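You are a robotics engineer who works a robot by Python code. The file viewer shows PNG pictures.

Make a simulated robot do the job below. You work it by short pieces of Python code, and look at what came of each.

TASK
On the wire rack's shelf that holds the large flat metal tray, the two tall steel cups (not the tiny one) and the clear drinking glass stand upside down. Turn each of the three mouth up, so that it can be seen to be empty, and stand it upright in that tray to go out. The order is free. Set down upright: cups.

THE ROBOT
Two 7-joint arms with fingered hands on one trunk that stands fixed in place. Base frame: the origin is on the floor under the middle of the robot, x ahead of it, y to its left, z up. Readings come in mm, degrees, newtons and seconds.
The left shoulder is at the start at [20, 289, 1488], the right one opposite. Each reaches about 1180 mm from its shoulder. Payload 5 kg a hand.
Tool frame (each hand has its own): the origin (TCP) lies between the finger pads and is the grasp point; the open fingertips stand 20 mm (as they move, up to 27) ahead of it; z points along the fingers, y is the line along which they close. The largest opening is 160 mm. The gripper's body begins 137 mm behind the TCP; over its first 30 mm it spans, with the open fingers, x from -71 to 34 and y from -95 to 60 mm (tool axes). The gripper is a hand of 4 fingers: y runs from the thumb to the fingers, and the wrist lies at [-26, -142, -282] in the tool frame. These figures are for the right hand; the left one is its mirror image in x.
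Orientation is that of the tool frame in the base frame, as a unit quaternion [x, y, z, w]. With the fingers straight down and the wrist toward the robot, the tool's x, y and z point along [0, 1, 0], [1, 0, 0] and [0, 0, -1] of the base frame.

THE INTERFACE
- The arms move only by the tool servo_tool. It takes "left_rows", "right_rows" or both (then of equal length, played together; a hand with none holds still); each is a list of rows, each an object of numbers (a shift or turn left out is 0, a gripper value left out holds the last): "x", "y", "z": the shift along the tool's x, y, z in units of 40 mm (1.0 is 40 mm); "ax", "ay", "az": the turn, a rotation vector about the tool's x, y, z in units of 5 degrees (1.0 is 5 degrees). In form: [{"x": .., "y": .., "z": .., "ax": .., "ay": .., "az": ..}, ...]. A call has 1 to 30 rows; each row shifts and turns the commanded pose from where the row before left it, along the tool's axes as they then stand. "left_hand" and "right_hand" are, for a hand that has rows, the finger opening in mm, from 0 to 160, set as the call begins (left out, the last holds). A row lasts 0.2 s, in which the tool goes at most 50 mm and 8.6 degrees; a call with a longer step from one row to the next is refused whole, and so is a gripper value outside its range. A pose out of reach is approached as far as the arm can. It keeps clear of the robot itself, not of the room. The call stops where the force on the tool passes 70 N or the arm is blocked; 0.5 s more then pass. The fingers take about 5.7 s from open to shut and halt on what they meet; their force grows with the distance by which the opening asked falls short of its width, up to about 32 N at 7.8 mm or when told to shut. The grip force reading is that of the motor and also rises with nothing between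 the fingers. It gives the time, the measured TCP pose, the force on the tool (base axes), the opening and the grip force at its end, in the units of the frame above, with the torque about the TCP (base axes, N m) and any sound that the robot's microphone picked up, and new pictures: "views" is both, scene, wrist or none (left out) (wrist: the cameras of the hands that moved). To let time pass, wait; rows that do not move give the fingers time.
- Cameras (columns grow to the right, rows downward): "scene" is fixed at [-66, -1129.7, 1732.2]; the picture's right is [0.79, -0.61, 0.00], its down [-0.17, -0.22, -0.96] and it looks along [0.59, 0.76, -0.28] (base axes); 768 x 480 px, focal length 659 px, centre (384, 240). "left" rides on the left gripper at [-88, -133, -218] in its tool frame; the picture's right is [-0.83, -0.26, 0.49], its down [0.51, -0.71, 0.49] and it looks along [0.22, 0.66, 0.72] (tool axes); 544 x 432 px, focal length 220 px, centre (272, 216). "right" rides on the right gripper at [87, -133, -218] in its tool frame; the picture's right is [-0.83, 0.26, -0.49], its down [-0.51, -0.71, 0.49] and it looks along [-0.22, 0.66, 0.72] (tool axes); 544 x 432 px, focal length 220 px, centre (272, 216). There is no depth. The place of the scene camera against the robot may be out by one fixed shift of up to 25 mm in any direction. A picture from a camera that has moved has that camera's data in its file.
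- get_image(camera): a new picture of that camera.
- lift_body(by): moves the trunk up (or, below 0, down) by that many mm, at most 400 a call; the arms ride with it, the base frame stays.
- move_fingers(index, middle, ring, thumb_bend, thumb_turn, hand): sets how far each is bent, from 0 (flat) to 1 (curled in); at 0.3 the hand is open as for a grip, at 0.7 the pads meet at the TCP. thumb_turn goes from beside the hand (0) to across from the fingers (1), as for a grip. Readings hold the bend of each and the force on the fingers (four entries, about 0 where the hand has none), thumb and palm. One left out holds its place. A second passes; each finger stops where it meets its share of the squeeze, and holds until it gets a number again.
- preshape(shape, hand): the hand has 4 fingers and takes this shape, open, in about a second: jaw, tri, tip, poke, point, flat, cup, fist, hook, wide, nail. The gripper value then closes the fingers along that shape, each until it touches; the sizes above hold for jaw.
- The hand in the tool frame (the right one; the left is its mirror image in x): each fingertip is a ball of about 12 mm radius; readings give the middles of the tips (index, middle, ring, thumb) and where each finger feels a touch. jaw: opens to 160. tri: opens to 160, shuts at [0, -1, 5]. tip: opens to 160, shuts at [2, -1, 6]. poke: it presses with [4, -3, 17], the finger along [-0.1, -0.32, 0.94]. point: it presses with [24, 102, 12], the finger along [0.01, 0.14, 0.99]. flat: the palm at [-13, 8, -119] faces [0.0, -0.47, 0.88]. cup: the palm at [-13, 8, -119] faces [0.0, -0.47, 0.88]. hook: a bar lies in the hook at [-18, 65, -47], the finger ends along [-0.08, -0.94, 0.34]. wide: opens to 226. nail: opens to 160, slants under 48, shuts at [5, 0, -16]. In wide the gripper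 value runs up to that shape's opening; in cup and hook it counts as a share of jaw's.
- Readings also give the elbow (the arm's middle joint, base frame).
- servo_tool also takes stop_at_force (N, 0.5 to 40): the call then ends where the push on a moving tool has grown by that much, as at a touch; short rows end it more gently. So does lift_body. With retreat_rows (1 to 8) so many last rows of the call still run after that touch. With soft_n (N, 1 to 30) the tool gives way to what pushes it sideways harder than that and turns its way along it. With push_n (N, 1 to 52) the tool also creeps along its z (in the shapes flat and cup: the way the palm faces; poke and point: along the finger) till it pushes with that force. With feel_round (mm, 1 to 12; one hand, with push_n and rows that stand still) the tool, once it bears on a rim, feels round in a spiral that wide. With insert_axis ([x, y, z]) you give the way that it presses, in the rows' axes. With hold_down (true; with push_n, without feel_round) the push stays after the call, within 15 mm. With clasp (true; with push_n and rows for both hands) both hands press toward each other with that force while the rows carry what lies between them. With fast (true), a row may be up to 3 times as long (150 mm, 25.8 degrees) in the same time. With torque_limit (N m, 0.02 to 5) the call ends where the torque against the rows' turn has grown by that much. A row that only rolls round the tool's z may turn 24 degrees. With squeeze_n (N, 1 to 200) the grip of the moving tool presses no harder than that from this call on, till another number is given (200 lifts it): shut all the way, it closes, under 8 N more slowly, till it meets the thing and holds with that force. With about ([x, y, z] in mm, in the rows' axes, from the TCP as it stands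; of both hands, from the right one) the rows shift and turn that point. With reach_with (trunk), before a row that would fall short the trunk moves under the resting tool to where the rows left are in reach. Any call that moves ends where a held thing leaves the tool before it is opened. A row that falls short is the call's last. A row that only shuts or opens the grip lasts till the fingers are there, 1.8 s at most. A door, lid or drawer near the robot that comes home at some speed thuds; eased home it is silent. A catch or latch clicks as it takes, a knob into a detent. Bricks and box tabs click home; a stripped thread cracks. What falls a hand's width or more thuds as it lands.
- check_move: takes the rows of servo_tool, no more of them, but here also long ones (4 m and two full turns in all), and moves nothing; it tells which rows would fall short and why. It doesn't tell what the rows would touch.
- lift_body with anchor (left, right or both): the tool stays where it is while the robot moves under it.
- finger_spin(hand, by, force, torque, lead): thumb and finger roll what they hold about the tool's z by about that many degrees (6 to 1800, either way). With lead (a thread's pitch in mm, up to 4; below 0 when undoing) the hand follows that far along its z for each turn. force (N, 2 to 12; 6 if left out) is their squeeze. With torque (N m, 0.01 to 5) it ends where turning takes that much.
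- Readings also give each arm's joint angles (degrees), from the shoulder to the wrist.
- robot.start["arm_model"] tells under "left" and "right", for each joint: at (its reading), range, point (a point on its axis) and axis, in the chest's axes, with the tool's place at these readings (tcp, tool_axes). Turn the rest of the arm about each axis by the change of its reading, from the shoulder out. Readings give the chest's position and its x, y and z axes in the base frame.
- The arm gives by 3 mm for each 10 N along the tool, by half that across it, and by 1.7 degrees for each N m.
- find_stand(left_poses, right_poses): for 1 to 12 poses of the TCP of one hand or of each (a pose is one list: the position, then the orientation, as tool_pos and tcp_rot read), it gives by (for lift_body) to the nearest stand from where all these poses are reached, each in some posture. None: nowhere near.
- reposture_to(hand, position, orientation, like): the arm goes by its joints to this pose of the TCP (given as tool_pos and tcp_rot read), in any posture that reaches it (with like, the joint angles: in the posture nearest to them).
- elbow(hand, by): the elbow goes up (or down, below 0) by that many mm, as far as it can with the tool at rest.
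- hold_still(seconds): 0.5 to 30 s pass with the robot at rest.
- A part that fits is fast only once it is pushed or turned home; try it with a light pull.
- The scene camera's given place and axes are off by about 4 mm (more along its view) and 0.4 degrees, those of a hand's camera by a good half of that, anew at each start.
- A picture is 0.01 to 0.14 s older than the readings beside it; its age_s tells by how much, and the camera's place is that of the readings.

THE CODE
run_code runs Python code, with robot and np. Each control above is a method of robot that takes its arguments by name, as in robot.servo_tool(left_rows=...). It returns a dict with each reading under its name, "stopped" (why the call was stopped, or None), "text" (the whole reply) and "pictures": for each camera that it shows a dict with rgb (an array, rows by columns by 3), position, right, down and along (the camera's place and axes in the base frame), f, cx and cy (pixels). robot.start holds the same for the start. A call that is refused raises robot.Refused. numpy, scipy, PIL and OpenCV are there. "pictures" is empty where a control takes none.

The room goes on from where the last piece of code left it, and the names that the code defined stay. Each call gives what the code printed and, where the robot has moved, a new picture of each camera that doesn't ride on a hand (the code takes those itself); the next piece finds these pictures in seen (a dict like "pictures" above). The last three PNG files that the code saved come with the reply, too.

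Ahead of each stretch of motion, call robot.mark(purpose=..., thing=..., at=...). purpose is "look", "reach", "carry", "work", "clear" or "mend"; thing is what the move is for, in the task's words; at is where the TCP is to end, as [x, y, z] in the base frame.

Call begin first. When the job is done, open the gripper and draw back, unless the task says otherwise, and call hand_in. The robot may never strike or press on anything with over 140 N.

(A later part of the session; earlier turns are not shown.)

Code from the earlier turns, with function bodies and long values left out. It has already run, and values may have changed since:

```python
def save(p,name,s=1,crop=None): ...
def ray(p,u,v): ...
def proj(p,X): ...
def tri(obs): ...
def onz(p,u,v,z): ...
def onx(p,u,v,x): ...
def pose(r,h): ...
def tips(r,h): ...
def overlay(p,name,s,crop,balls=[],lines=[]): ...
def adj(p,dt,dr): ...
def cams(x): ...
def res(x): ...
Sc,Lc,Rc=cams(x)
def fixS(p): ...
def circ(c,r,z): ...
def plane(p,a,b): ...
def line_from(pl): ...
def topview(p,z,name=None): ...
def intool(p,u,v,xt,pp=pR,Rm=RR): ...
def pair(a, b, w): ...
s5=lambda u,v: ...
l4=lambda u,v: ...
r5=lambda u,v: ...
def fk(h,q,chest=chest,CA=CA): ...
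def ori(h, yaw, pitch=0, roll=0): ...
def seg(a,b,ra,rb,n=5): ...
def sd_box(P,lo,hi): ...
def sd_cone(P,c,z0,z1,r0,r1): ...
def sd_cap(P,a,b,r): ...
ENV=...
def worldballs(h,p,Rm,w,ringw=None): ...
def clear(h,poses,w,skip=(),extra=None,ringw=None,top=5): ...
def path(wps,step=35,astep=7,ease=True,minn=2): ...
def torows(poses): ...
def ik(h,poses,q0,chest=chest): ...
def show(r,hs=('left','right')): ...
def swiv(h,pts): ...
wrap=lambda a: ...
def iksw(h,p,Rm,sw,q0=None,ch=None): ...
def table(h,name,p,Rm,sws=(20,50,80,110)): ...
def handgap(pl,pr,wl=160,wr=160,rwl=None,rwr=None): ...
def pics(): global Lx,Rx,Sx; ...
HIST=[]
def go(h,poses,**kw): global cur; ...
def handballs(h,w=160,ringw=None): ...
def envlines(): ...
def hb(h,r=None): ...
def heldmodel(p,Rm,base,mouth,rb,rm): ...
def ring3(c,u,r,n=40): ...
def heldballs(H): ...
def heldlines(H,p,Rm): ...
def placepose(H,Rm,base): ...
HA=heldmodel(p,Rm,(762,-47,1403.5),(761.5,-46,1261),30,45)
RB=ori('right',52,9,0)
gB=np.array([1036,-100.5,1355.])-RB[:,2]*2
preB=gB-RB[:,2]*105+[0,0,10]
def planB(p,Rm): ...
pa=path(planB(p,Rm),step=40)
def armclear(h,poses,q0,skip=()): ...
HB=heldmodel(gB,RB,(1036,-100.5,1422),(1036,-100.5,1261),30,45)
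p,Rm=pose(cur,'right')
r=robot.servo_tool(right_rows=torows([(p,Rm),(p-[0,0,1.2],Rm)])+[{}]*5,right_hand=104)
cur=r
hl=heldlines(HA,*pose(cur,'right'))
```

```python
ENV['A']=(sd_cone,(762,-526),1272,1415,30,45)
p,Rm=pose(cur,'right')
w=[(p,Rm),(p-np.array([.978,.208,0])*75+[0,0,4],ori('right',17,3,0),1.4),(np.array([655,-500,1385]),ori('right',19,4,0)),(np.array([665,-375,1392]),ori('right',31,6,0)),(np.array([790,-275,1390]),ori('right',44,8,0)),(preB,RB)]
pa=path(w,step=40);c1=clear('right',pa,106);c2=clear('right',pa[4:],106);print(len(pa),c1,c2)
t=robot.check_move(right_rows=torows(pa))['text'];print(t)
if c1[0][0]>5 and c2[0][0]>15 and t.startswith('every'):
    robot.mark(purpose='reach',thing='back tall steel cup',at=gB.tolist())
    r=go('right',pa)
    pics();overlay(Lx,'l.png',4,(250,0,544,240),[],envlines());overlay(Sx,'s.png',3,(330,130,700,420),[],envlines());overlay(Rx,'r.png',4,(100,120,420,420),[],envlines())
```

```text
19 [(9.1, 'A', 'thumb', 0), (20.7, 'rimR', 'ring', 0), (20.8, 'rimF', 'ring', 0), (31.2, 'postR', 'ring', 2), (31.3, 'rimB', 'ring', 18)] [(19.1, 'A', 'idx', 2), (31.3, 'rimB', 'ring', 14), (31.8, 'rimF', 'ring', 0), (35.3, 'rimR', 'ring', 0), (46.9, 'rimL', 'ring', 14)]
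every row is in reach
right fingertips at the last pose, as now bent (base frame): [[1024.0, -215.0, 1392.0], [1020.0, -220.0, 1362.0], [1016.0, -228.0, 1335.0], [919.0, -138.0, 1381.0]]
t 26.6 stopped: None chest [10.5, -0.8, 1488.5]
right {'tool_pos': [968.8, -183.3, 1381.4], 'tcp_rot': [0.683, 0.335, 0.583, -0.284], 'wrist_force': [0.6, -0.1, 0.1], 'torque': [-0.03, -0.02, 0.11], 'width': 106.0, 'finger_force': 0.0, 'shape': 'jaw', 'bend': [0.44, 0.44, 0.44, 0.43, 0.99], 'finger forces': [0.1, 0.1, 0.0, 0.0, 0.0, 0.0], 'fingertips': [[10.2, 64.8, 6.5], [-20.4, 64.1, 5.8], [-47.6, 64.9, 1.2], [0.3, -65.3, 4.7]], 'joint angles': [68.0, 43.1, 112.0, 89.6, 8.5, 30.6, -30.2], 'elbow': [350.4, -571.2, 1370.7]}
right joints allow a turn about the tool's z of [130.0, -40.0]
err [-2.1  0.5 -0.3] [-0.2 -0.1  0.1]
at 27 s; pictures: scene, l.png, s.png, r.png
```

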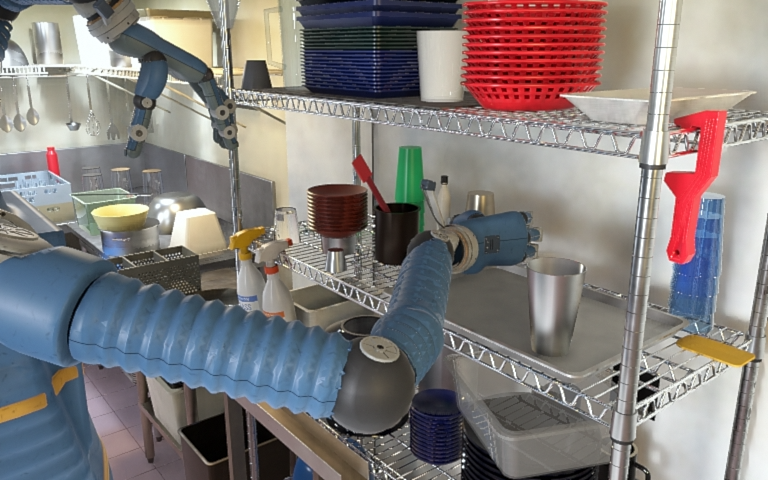

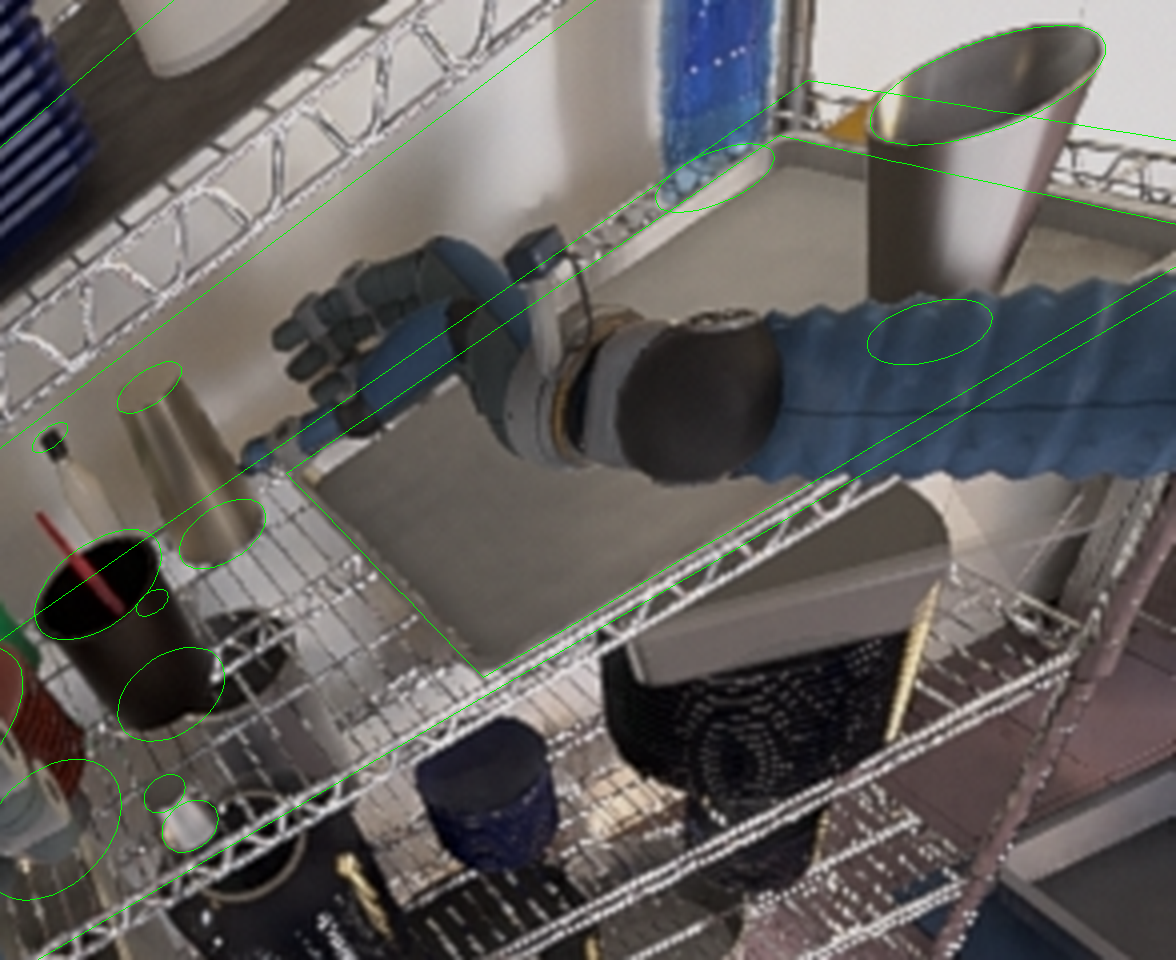

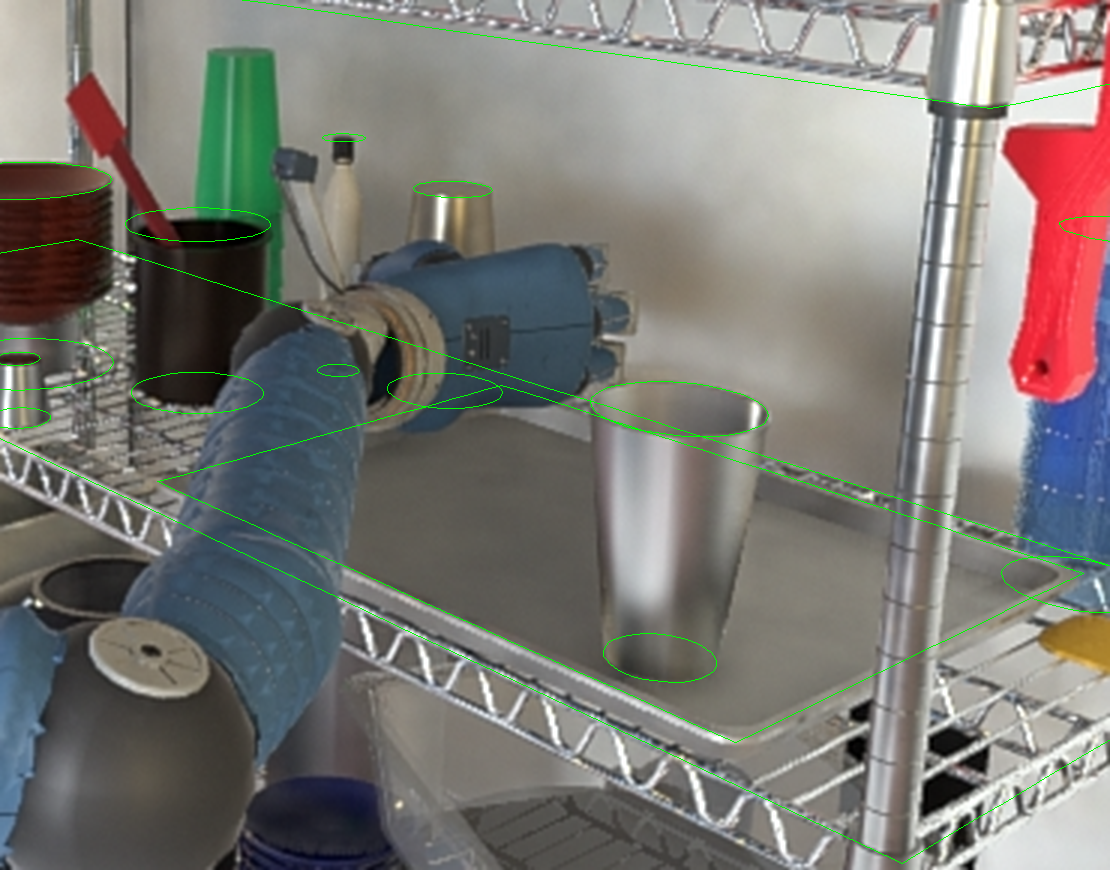

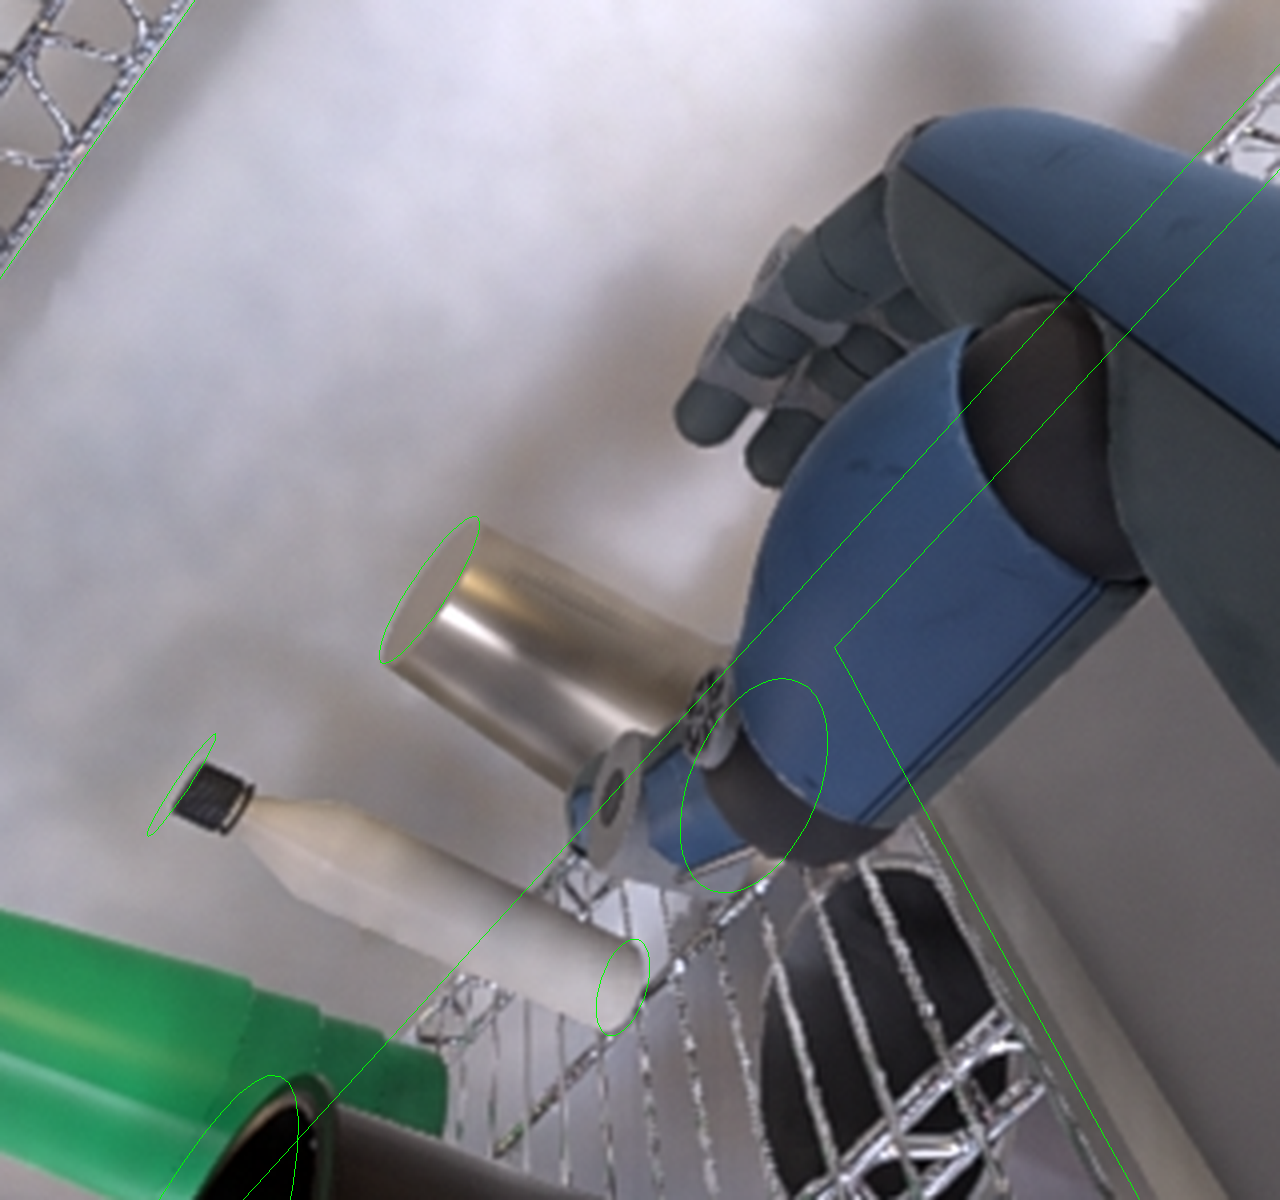

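```python
gB=np.array([1036.5,-100.5,1354.])-RB[:,2]*1
pa=path([pose(cur,'right'),(gB-RB[:,2]*45+[0,0,3],RB),(gB,RB,1.5)],step=25)
print(len(pa),clear('right',pa,98))
r=go('right',pa,right_hand=98)
pics();overlay(Lx,'l.png',6,(250,40,420,180),[],[]);overlay(Rx,'r.png',4,(100,120,420,420),[],envlines())
```

```text
8 [(9.3, 'B', 'ring', 7), (10.9, 'rimB', 'ring', 7), (19.1, 'rimL', 'flange', 7), (21.7, 'bottle', 'thumb', 7), (23.3, 'wall', 'idx', 7)]
t 28.6 stopped: None chest [10.9, -0.9, 1487.0]
right {'tool_pos': [1036.3, -100.3, 1355.0], 'tcp_rot': [0.683, 0.336, 0.584, -0.284], 'wrist_force': [-0.3, -0.4, 0.3], 'torque': [0.02, -0.02, -0.01], 'width': 99.5, 'finger_force': 0.1, 'shape': 'jaw', 'bend': [0.45, 0.46, 0.46, 0.45, 1.0], 'finger forces': [0.0, 0.1, 0.0, 0.0, 0.0, 0.0], 'fingertips': [[10.9, 60.9, 6.7], [-20.4, 61.3, 5.5], [-47.9, 61.9, 0.4], [-1.4, -62.0, 4.7]], 'joint angles': [68.7, 28.8, 112.4, 73.8, 4.1, 28.3, -30.8], 'elbow': [407.4, -474.7, 1354.2]}
right joints allow a turn about the tool's z of [100.0, -30.0]
err [0.4 1.  0.8] [-0.2 -0.2  0.2]
at 29 s; pictures: scene, l.png, r.png
```

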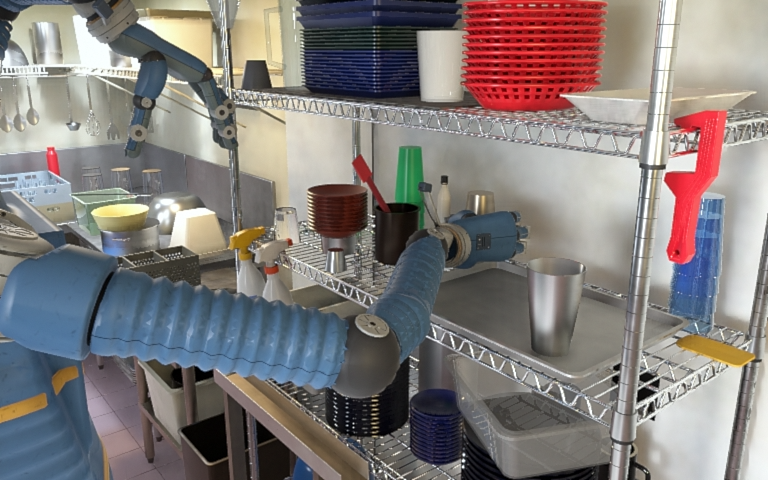

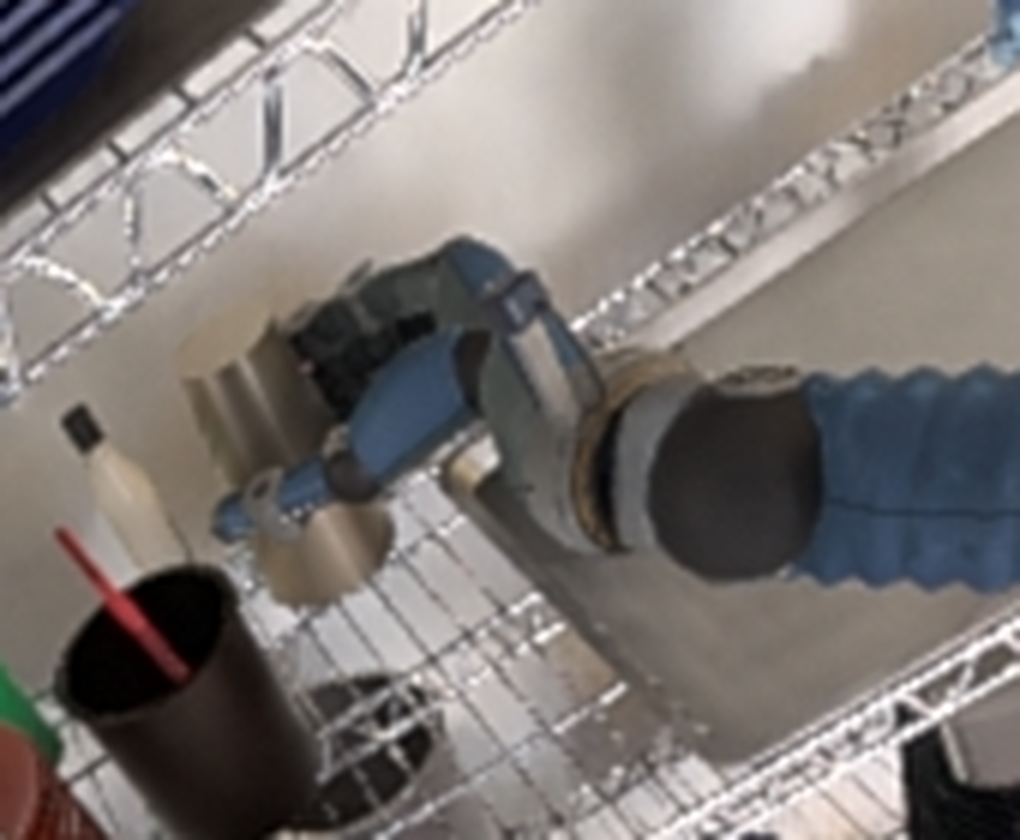

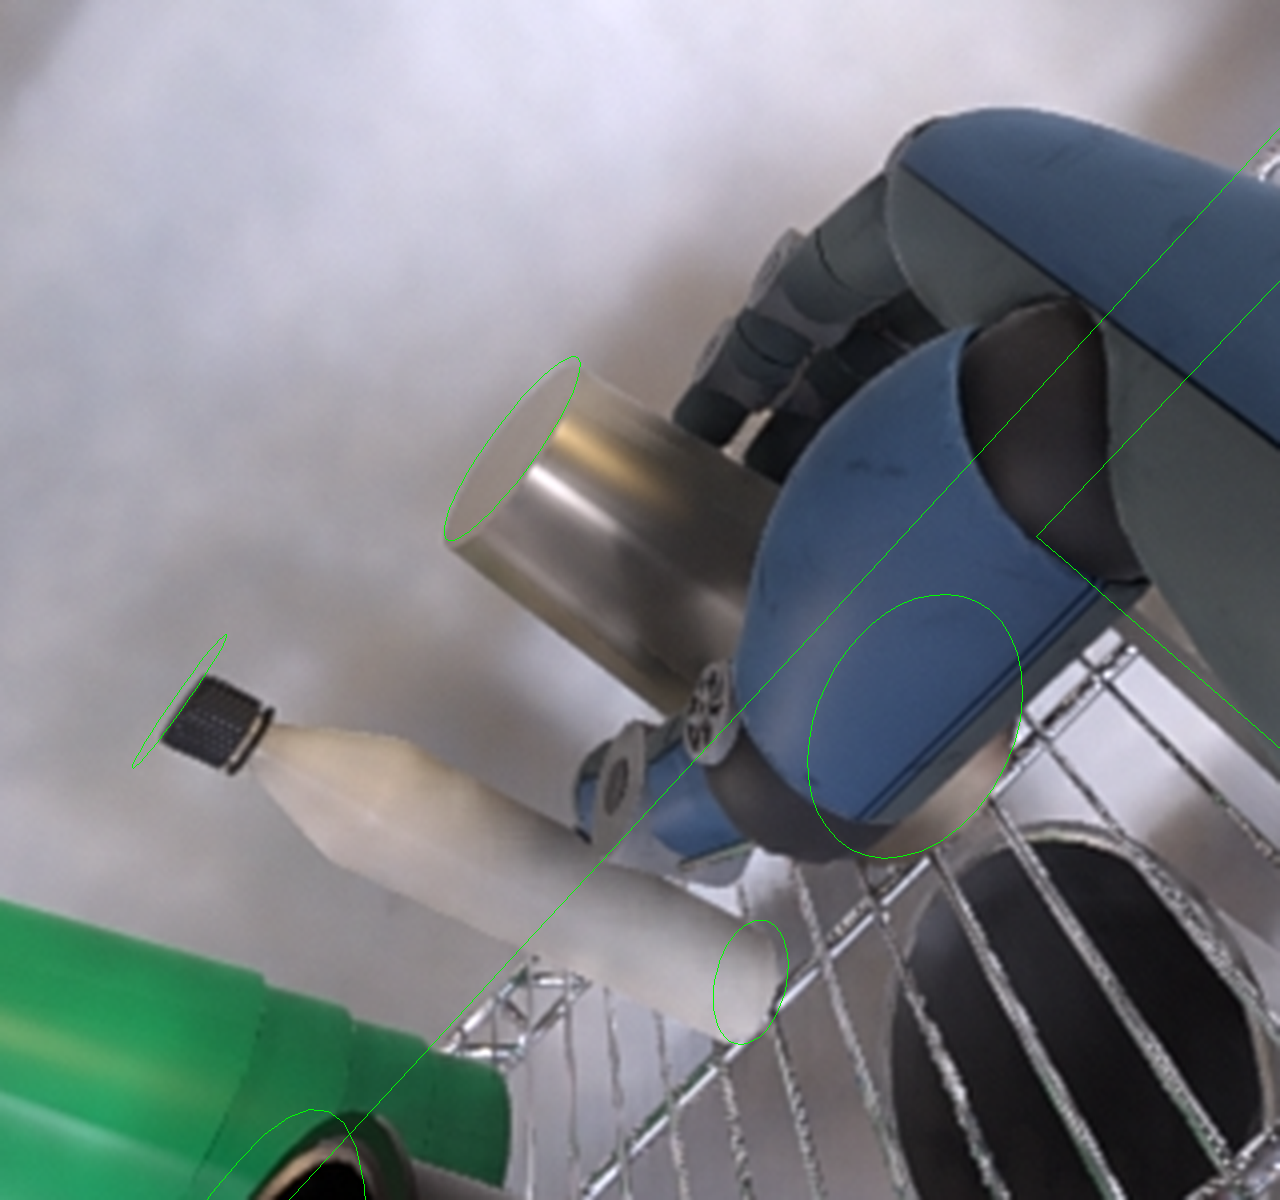

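```python
r=robot.servo_tool(right_rows=[{}]*8,right_hand=0,squeeze_n=22);cur=r;show(r,('right',))
pics();overlay(Rx,'r.png',4,(100,120,420,420),[],envlines());overlay(Sx,'s.png',6,(400,160,560,290),[],envlines())
p,Rm=pose(cur,'right')
HB=heldmodel(p,Rm,(1036,-100.5,1422),(1036,-100.5,1261),30,45)
plB,RPB=placepose(HB,ori('right',14,-9,180),(758,-383,1272));print(plB,clear('right',[(plB,RPB)],100))
w=[(p,Rm),(p+[-4,-4,48],Rm,2),(np.array([935,-195,1418]),ori('right',42,11,12)),(np.array([800,-270,1435]),ori('right',28,20,65)),(np.array([755,-320,1430]),ori('right',18,12,120)),(plB+[-2,5,42],RPB)]
pa=path(w,astep=7.8,step=40);print(len(pa),clear('right',pa[2:],75,skip=('B',),extra=heldballs(HB)))
print(min(handgap(pose(cur,'left'),x) for x in pa),armclear('right',pa,cur['right_joint angles'],skip=('B',)))
print(robot.check_move(right_rows=torows([x[:2] for x in w]+[(plB,RPB)]))['text'])
```

```text
t 32.4 stopped: None chest [11.1, -0.8, 1487.0]
right {'tool_pos': [1036.5, -100.1, 1354.7], 'tcp_rot': [0.683, 0.336, 0.584, -0.284], 'wrist_force': [-0.2, 0.6, 0.6], 'mean force': [-0.02, 0.2, -0.02], 'torque': [-0.06, -0.05, 0.0], 'width': 63.1, 'finger_force': 21.9, 'shape': 'jaw', 'bend': [0.57, 0.55, 0.53, 0.54, 1.0], 'finger forces': [12.4, 7.3, 1.8, 0.1, 22.3, 0.0], 'fingertips': [[11.4, 37.8, 5.8], [-19.3, 41.9, 6.3], [-49.3, 46.1, 0.0], [-0.6, -51.1, 4.6]], 'touch': [[9.0, 29.0, 3.5], [-21.3, 33.0, 3.9], [-50.5, 36.9, 1.8], [-1.7, -40.4, 3.8]], 'joint angles': [68.7, 28.8, 112.4, 73.8, 4.1, 28.3, -30.8], 'elbow': [407.4, -474.7, 1354.2]}
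left_mean force [0.0, -0.18, -0.04]
right_mean force [-0.02, 0.2, -0.02]
right_touch [[9.0, 29.0, 3.5], [-21.3, 33.0, 3.9], [-50.5, 36.9, 1.8], [-1.7, -40.4, 3.8]]
right joints allow a turn about the tool's z of [100.0, -30.0]
[ 758.6 -382.7 1339.3] [(9.2, 'rimF', 'idx', 0), (26.3, 'A', 'thumb', 0), (28.6, 'floor', 'idx', 0), (36.5, 'shelf', 'idx', 0), (93.1, 'rimR', 'cam', 0)]
31 [(27.0, 'rimL', 'held', 4), (27.2, 'bottle', 'thumb', 0), (27.7, 'rimB', 'held', 2), (31.2, 'rimF', 'held', 28), (33.3, 'wall', 'idx', 0)]
(273.9, 'cam', 'idx') ([(18.6, 'rimF', 0), (36.3, 'rimL', 0), (37.2, 'floor', 0), (46.7, 'shelf', 0)], array([  98. ,   77.5,   64.3,  102.6, -140.8,   36. ,  -49.8]), array([ 146.5, -719.3, 1491.4]))
every row is in reach
right fingertips at the last pose, as now bent (base frame): [[755.0, -344.0, 1328.0], [749.0, -341.0, 1359.0], [738.0, -339.0, 1386.0], [774.0, -431.0, 1339.0]]
at 32 s; pictures: scene, r.png, s.png
```

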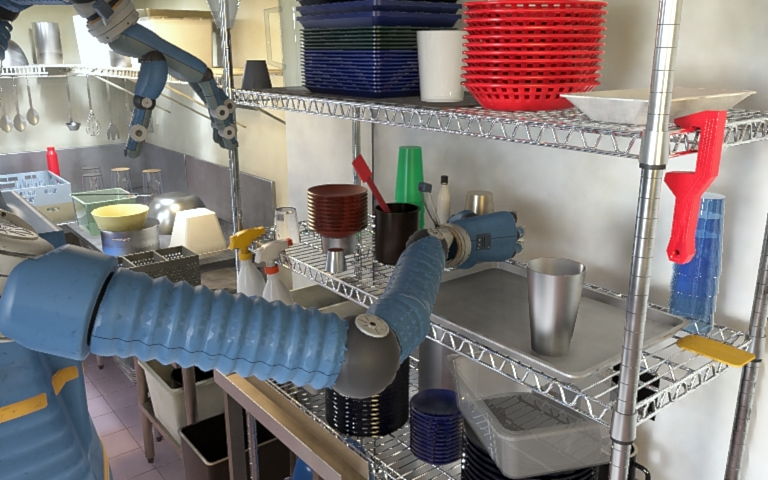

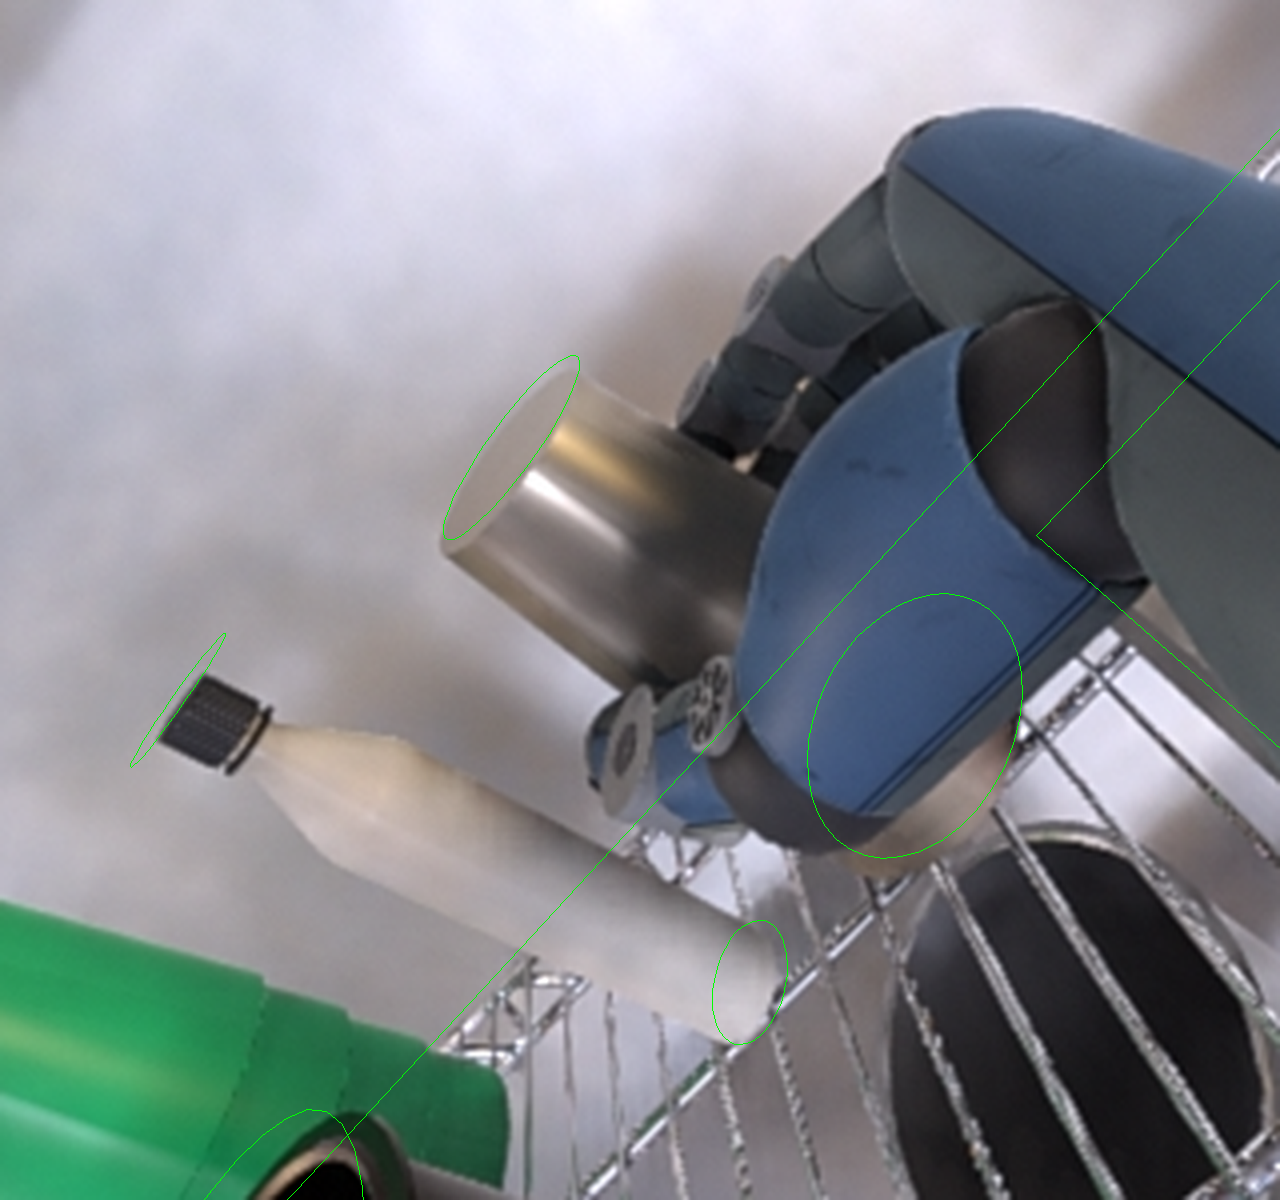

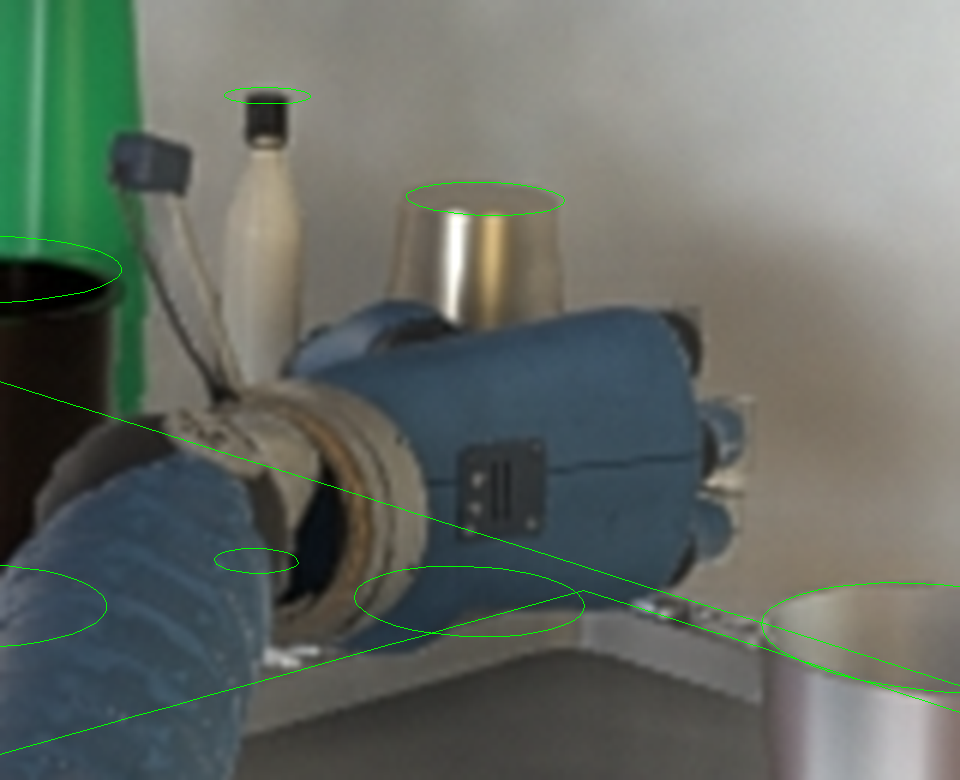

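```python
HB['b'][1]=-3.5;HB['m'][1]=-4.5
plB,RPB=placepose(HB,ori('right',14,-9,180),(758,-386,1272))
w[-1]=(plB+[-2,5,42],RPB)
pa=path(w,astep=7.9,step=40);print(len(pa),clear('right',pa[2:],75,skip=('B',),extra=heldballs(HB)))
t=robot.check_move(right_rows=torows(pa))['text'];print(t)
if t.startswith('every'):
    robot.mark(purpose='carry',thing='back tall steel cup',at=plB.tolist())
    r=go('right',pa)
    pics();hl=heldlines(HB,*pose(cur,'right'))
    overlay(Lx,'l.png',5,(290,0,544,220),[],hl);overlay(Sx,'s.png',4,(340,150,660,400),[],hl);overlay(Rx,'r.png',4,(100,120,420,420),[],hl)
```

```text
30 [(26.5, 'rimL', 'held', 5), (27.3, 'bottle', 'thumb', 0), (28.0, 'rimB', 'held', 2), (31.2, 'rimF', 'held', 27), (33.4, 'wall', 'idx', 0)]
every row is in reach
right fingertips at the last pose, as now bent (base frame): [[752.0, -338.0, 1370.0], [747.0, -335.0, 1400.0], [735.0, -333.0, 1428.0], [771.0, -425.0, 1381.0]]
t 34.4 stopped: stopped in row 4 (right hand): the held thing left the tool; the commanded pose is now the measured one chest [10.2, -0.9, 1488.5]
right {'tool_pos': [1014.6, -117.9, 1411.0], 'tcp_rot': [0.685, 0.34, 0.591, -0.259], 'wrist_force': [0.3, 1.1, 2.1], 'torque': [-0.13, -0.04, 0.04], 'width': 25.3, 'finger_force': 21.6, 'shape': 'jaw', 'bend': [0.71, 0.67, 0.57, 0.63, 1.0], 'finger forces': [8.8, 1.9, 2.0, 0.0, 12.8, 0.1], 'fingertips': [[10.5, 12.8, 3.9], [-19.4, 19.8, 4.6], [-49.1, 38.5, 0.0], [2.3, -18.7, 1.0]], 'touch': [[9.5, 29.0, -43.8], [-25.5, 23.8, -7.6], [-52.2, 31.2, -4.1], [-1.1, -23.3, -31.0]], 'joint angles': [71.3, 32.7, 112.5, 81.0, 6.7, 34.2, -33.4], 'elbow': [398.6, -502.5, 1380.5]}
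right_touch [[9.5, 29.0, -43.8], [-25.5, 23.8, -7.6], [-52.2, 31.2, -4.1], [-1.1, -23.3, -31.0]]
right joints allow a turn about the tool's z of [110.0, -40.0]
stopped in row 4 (right hand) the held thing left the tool; the commanded pose is now the measured one
err [258.9 259.1  29.7] [150.2  94.8   0.2]
at 34 s; pictures: scene, l.png, s.png, r.png
```

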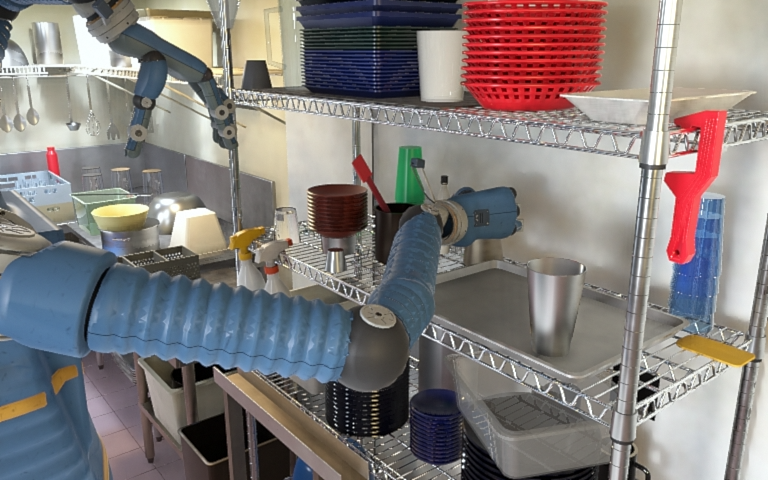

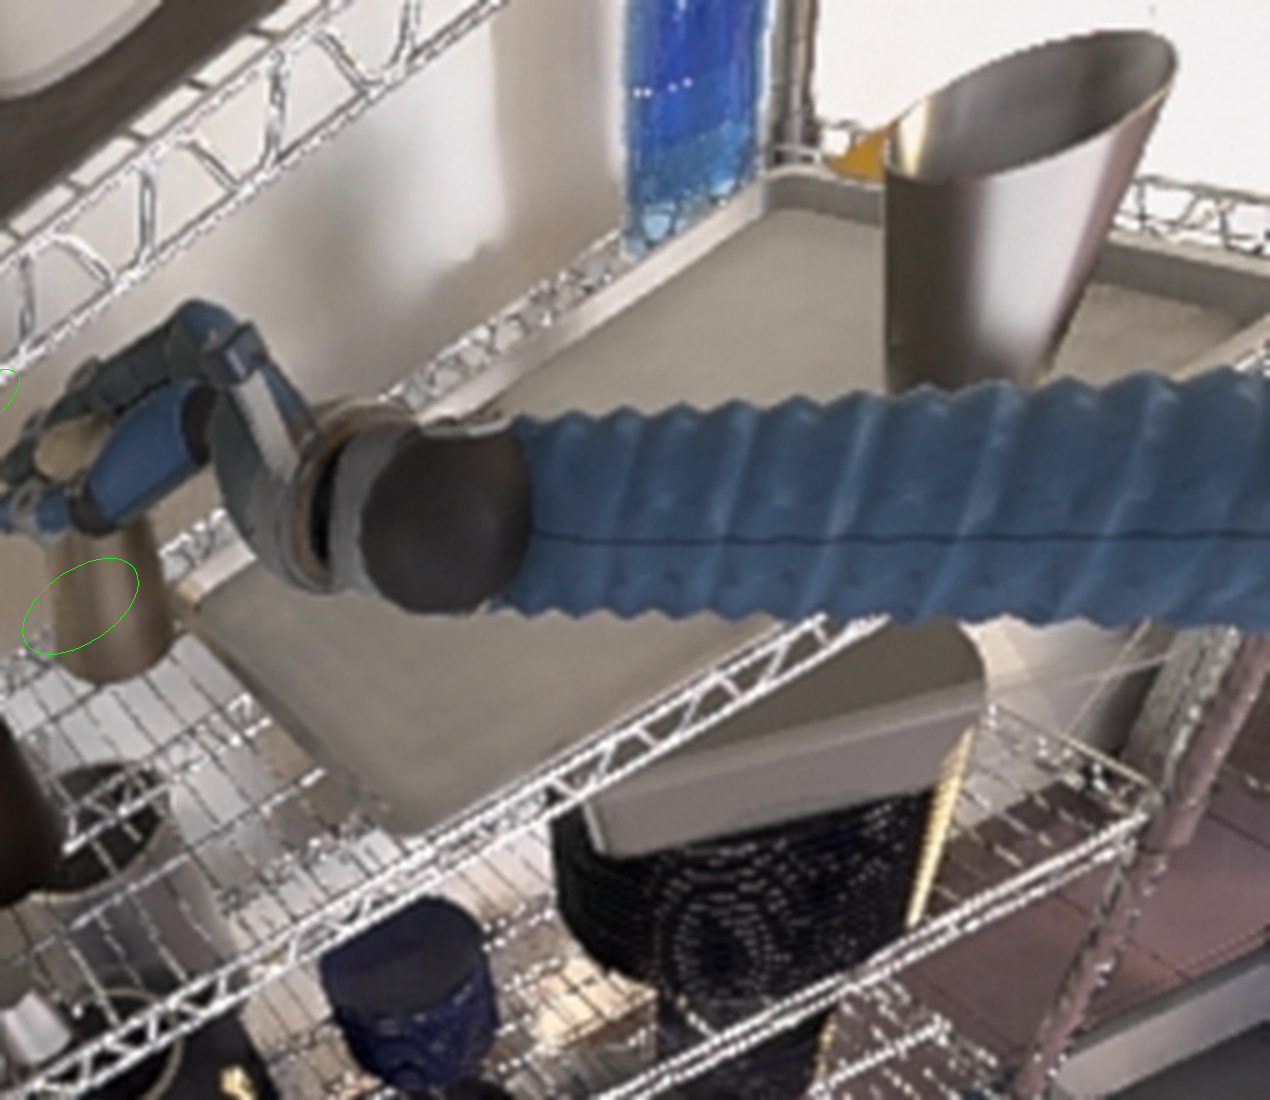

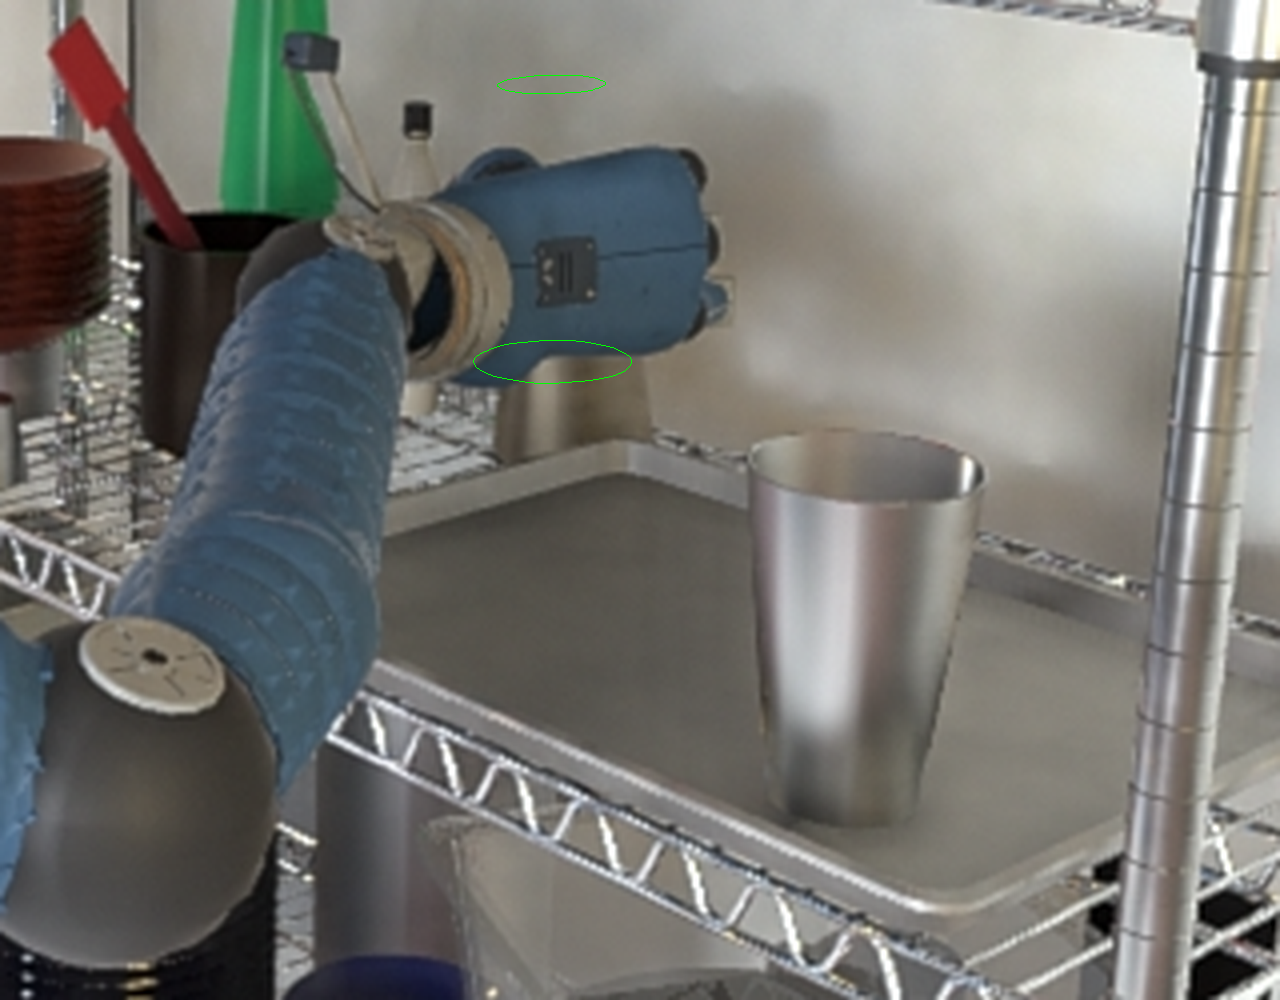

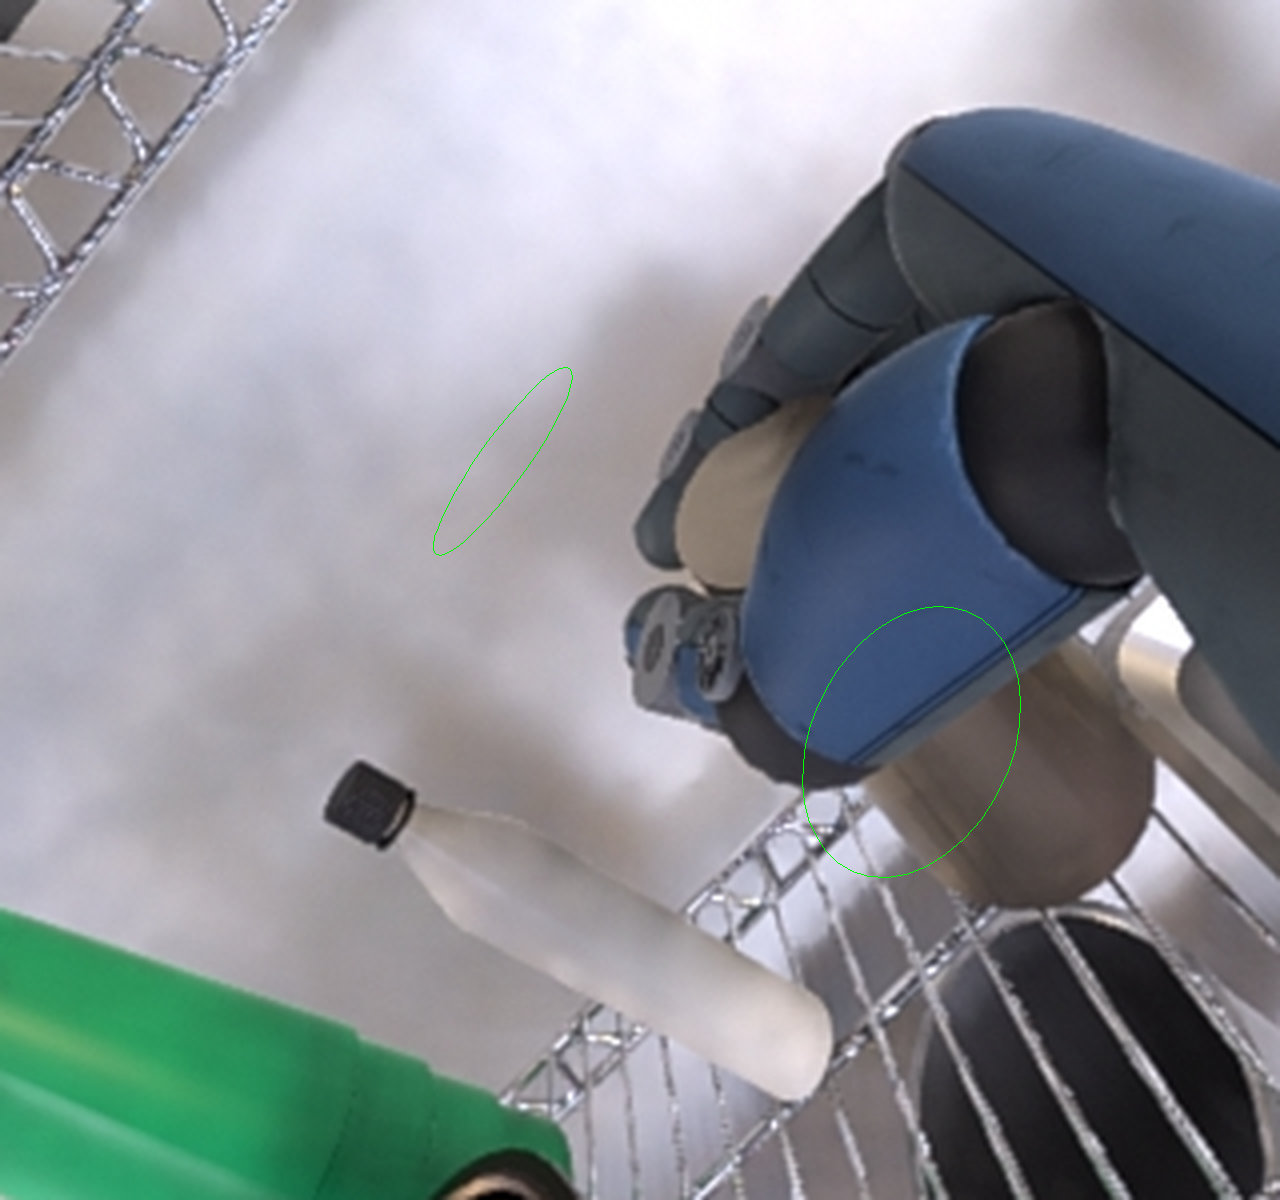

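```python
r=robot.hold_still(seconds=0.5);cur=r;show(r,('right',))
pics()
save(Lx,'l.png',10,(270,60,370,170));save(Sx,'s.png',10,(430,180,540,280));save(Rx,'r.png',7,(240,200,420,380))
```

```text
t 34.9 stopped: None chest [10.4, -0.9, 1488.5]
right {'tool_pos': [1014.7, -117.9, 1411.3], 'tcp_rot': [0.683, 0.34, 0.592, -0.258], 'wrist_force': [1.5, 0.6, 2.7], 'mean force': [1.12, 1.15, 2.66], 'torque': [-0.13, -0.09, 0.13], 'width': 23.8, 'finger_force': 21.8, 'shape': 'jaw', 'bend': [0.71, 0.68, 0.57, 0.63, 1.0], 'finger forces': [10.0, 2.5, 3.4, 0.1, 14.9, 0.0], 'fingertips': [[9.6, 11.9, 4.1], [-18.6, 18.3, 4.5], [-49.1, 38.5, 0.0], [1.2, -17.6, 0.8]], 'touch': [[9.3, 26.6, -40.8], [-25.3, 24.3, -9.7], [-52.2, 29.7, -4.3], [-1.4, -22.6, -31.4]], 'joint angles': [71.3, 32.7, 112.5, 81.0, 6.6, 34.1, -33.4], 'elbow': [396.1, -504.7, 1375.2]}
left_mean force [0.23, 0.1, 0.0]
right_mean force [1.12, 1.15, 2.66]
right_touch [[9.3, 26.6, -40.8], [-25.3, 24.3, -9.7], [-52.2, 29.7, -4.3], [-1.4, -22.6, -31.4]]
at 35 s; pictures: scene, l.png, s.png, r.png
```

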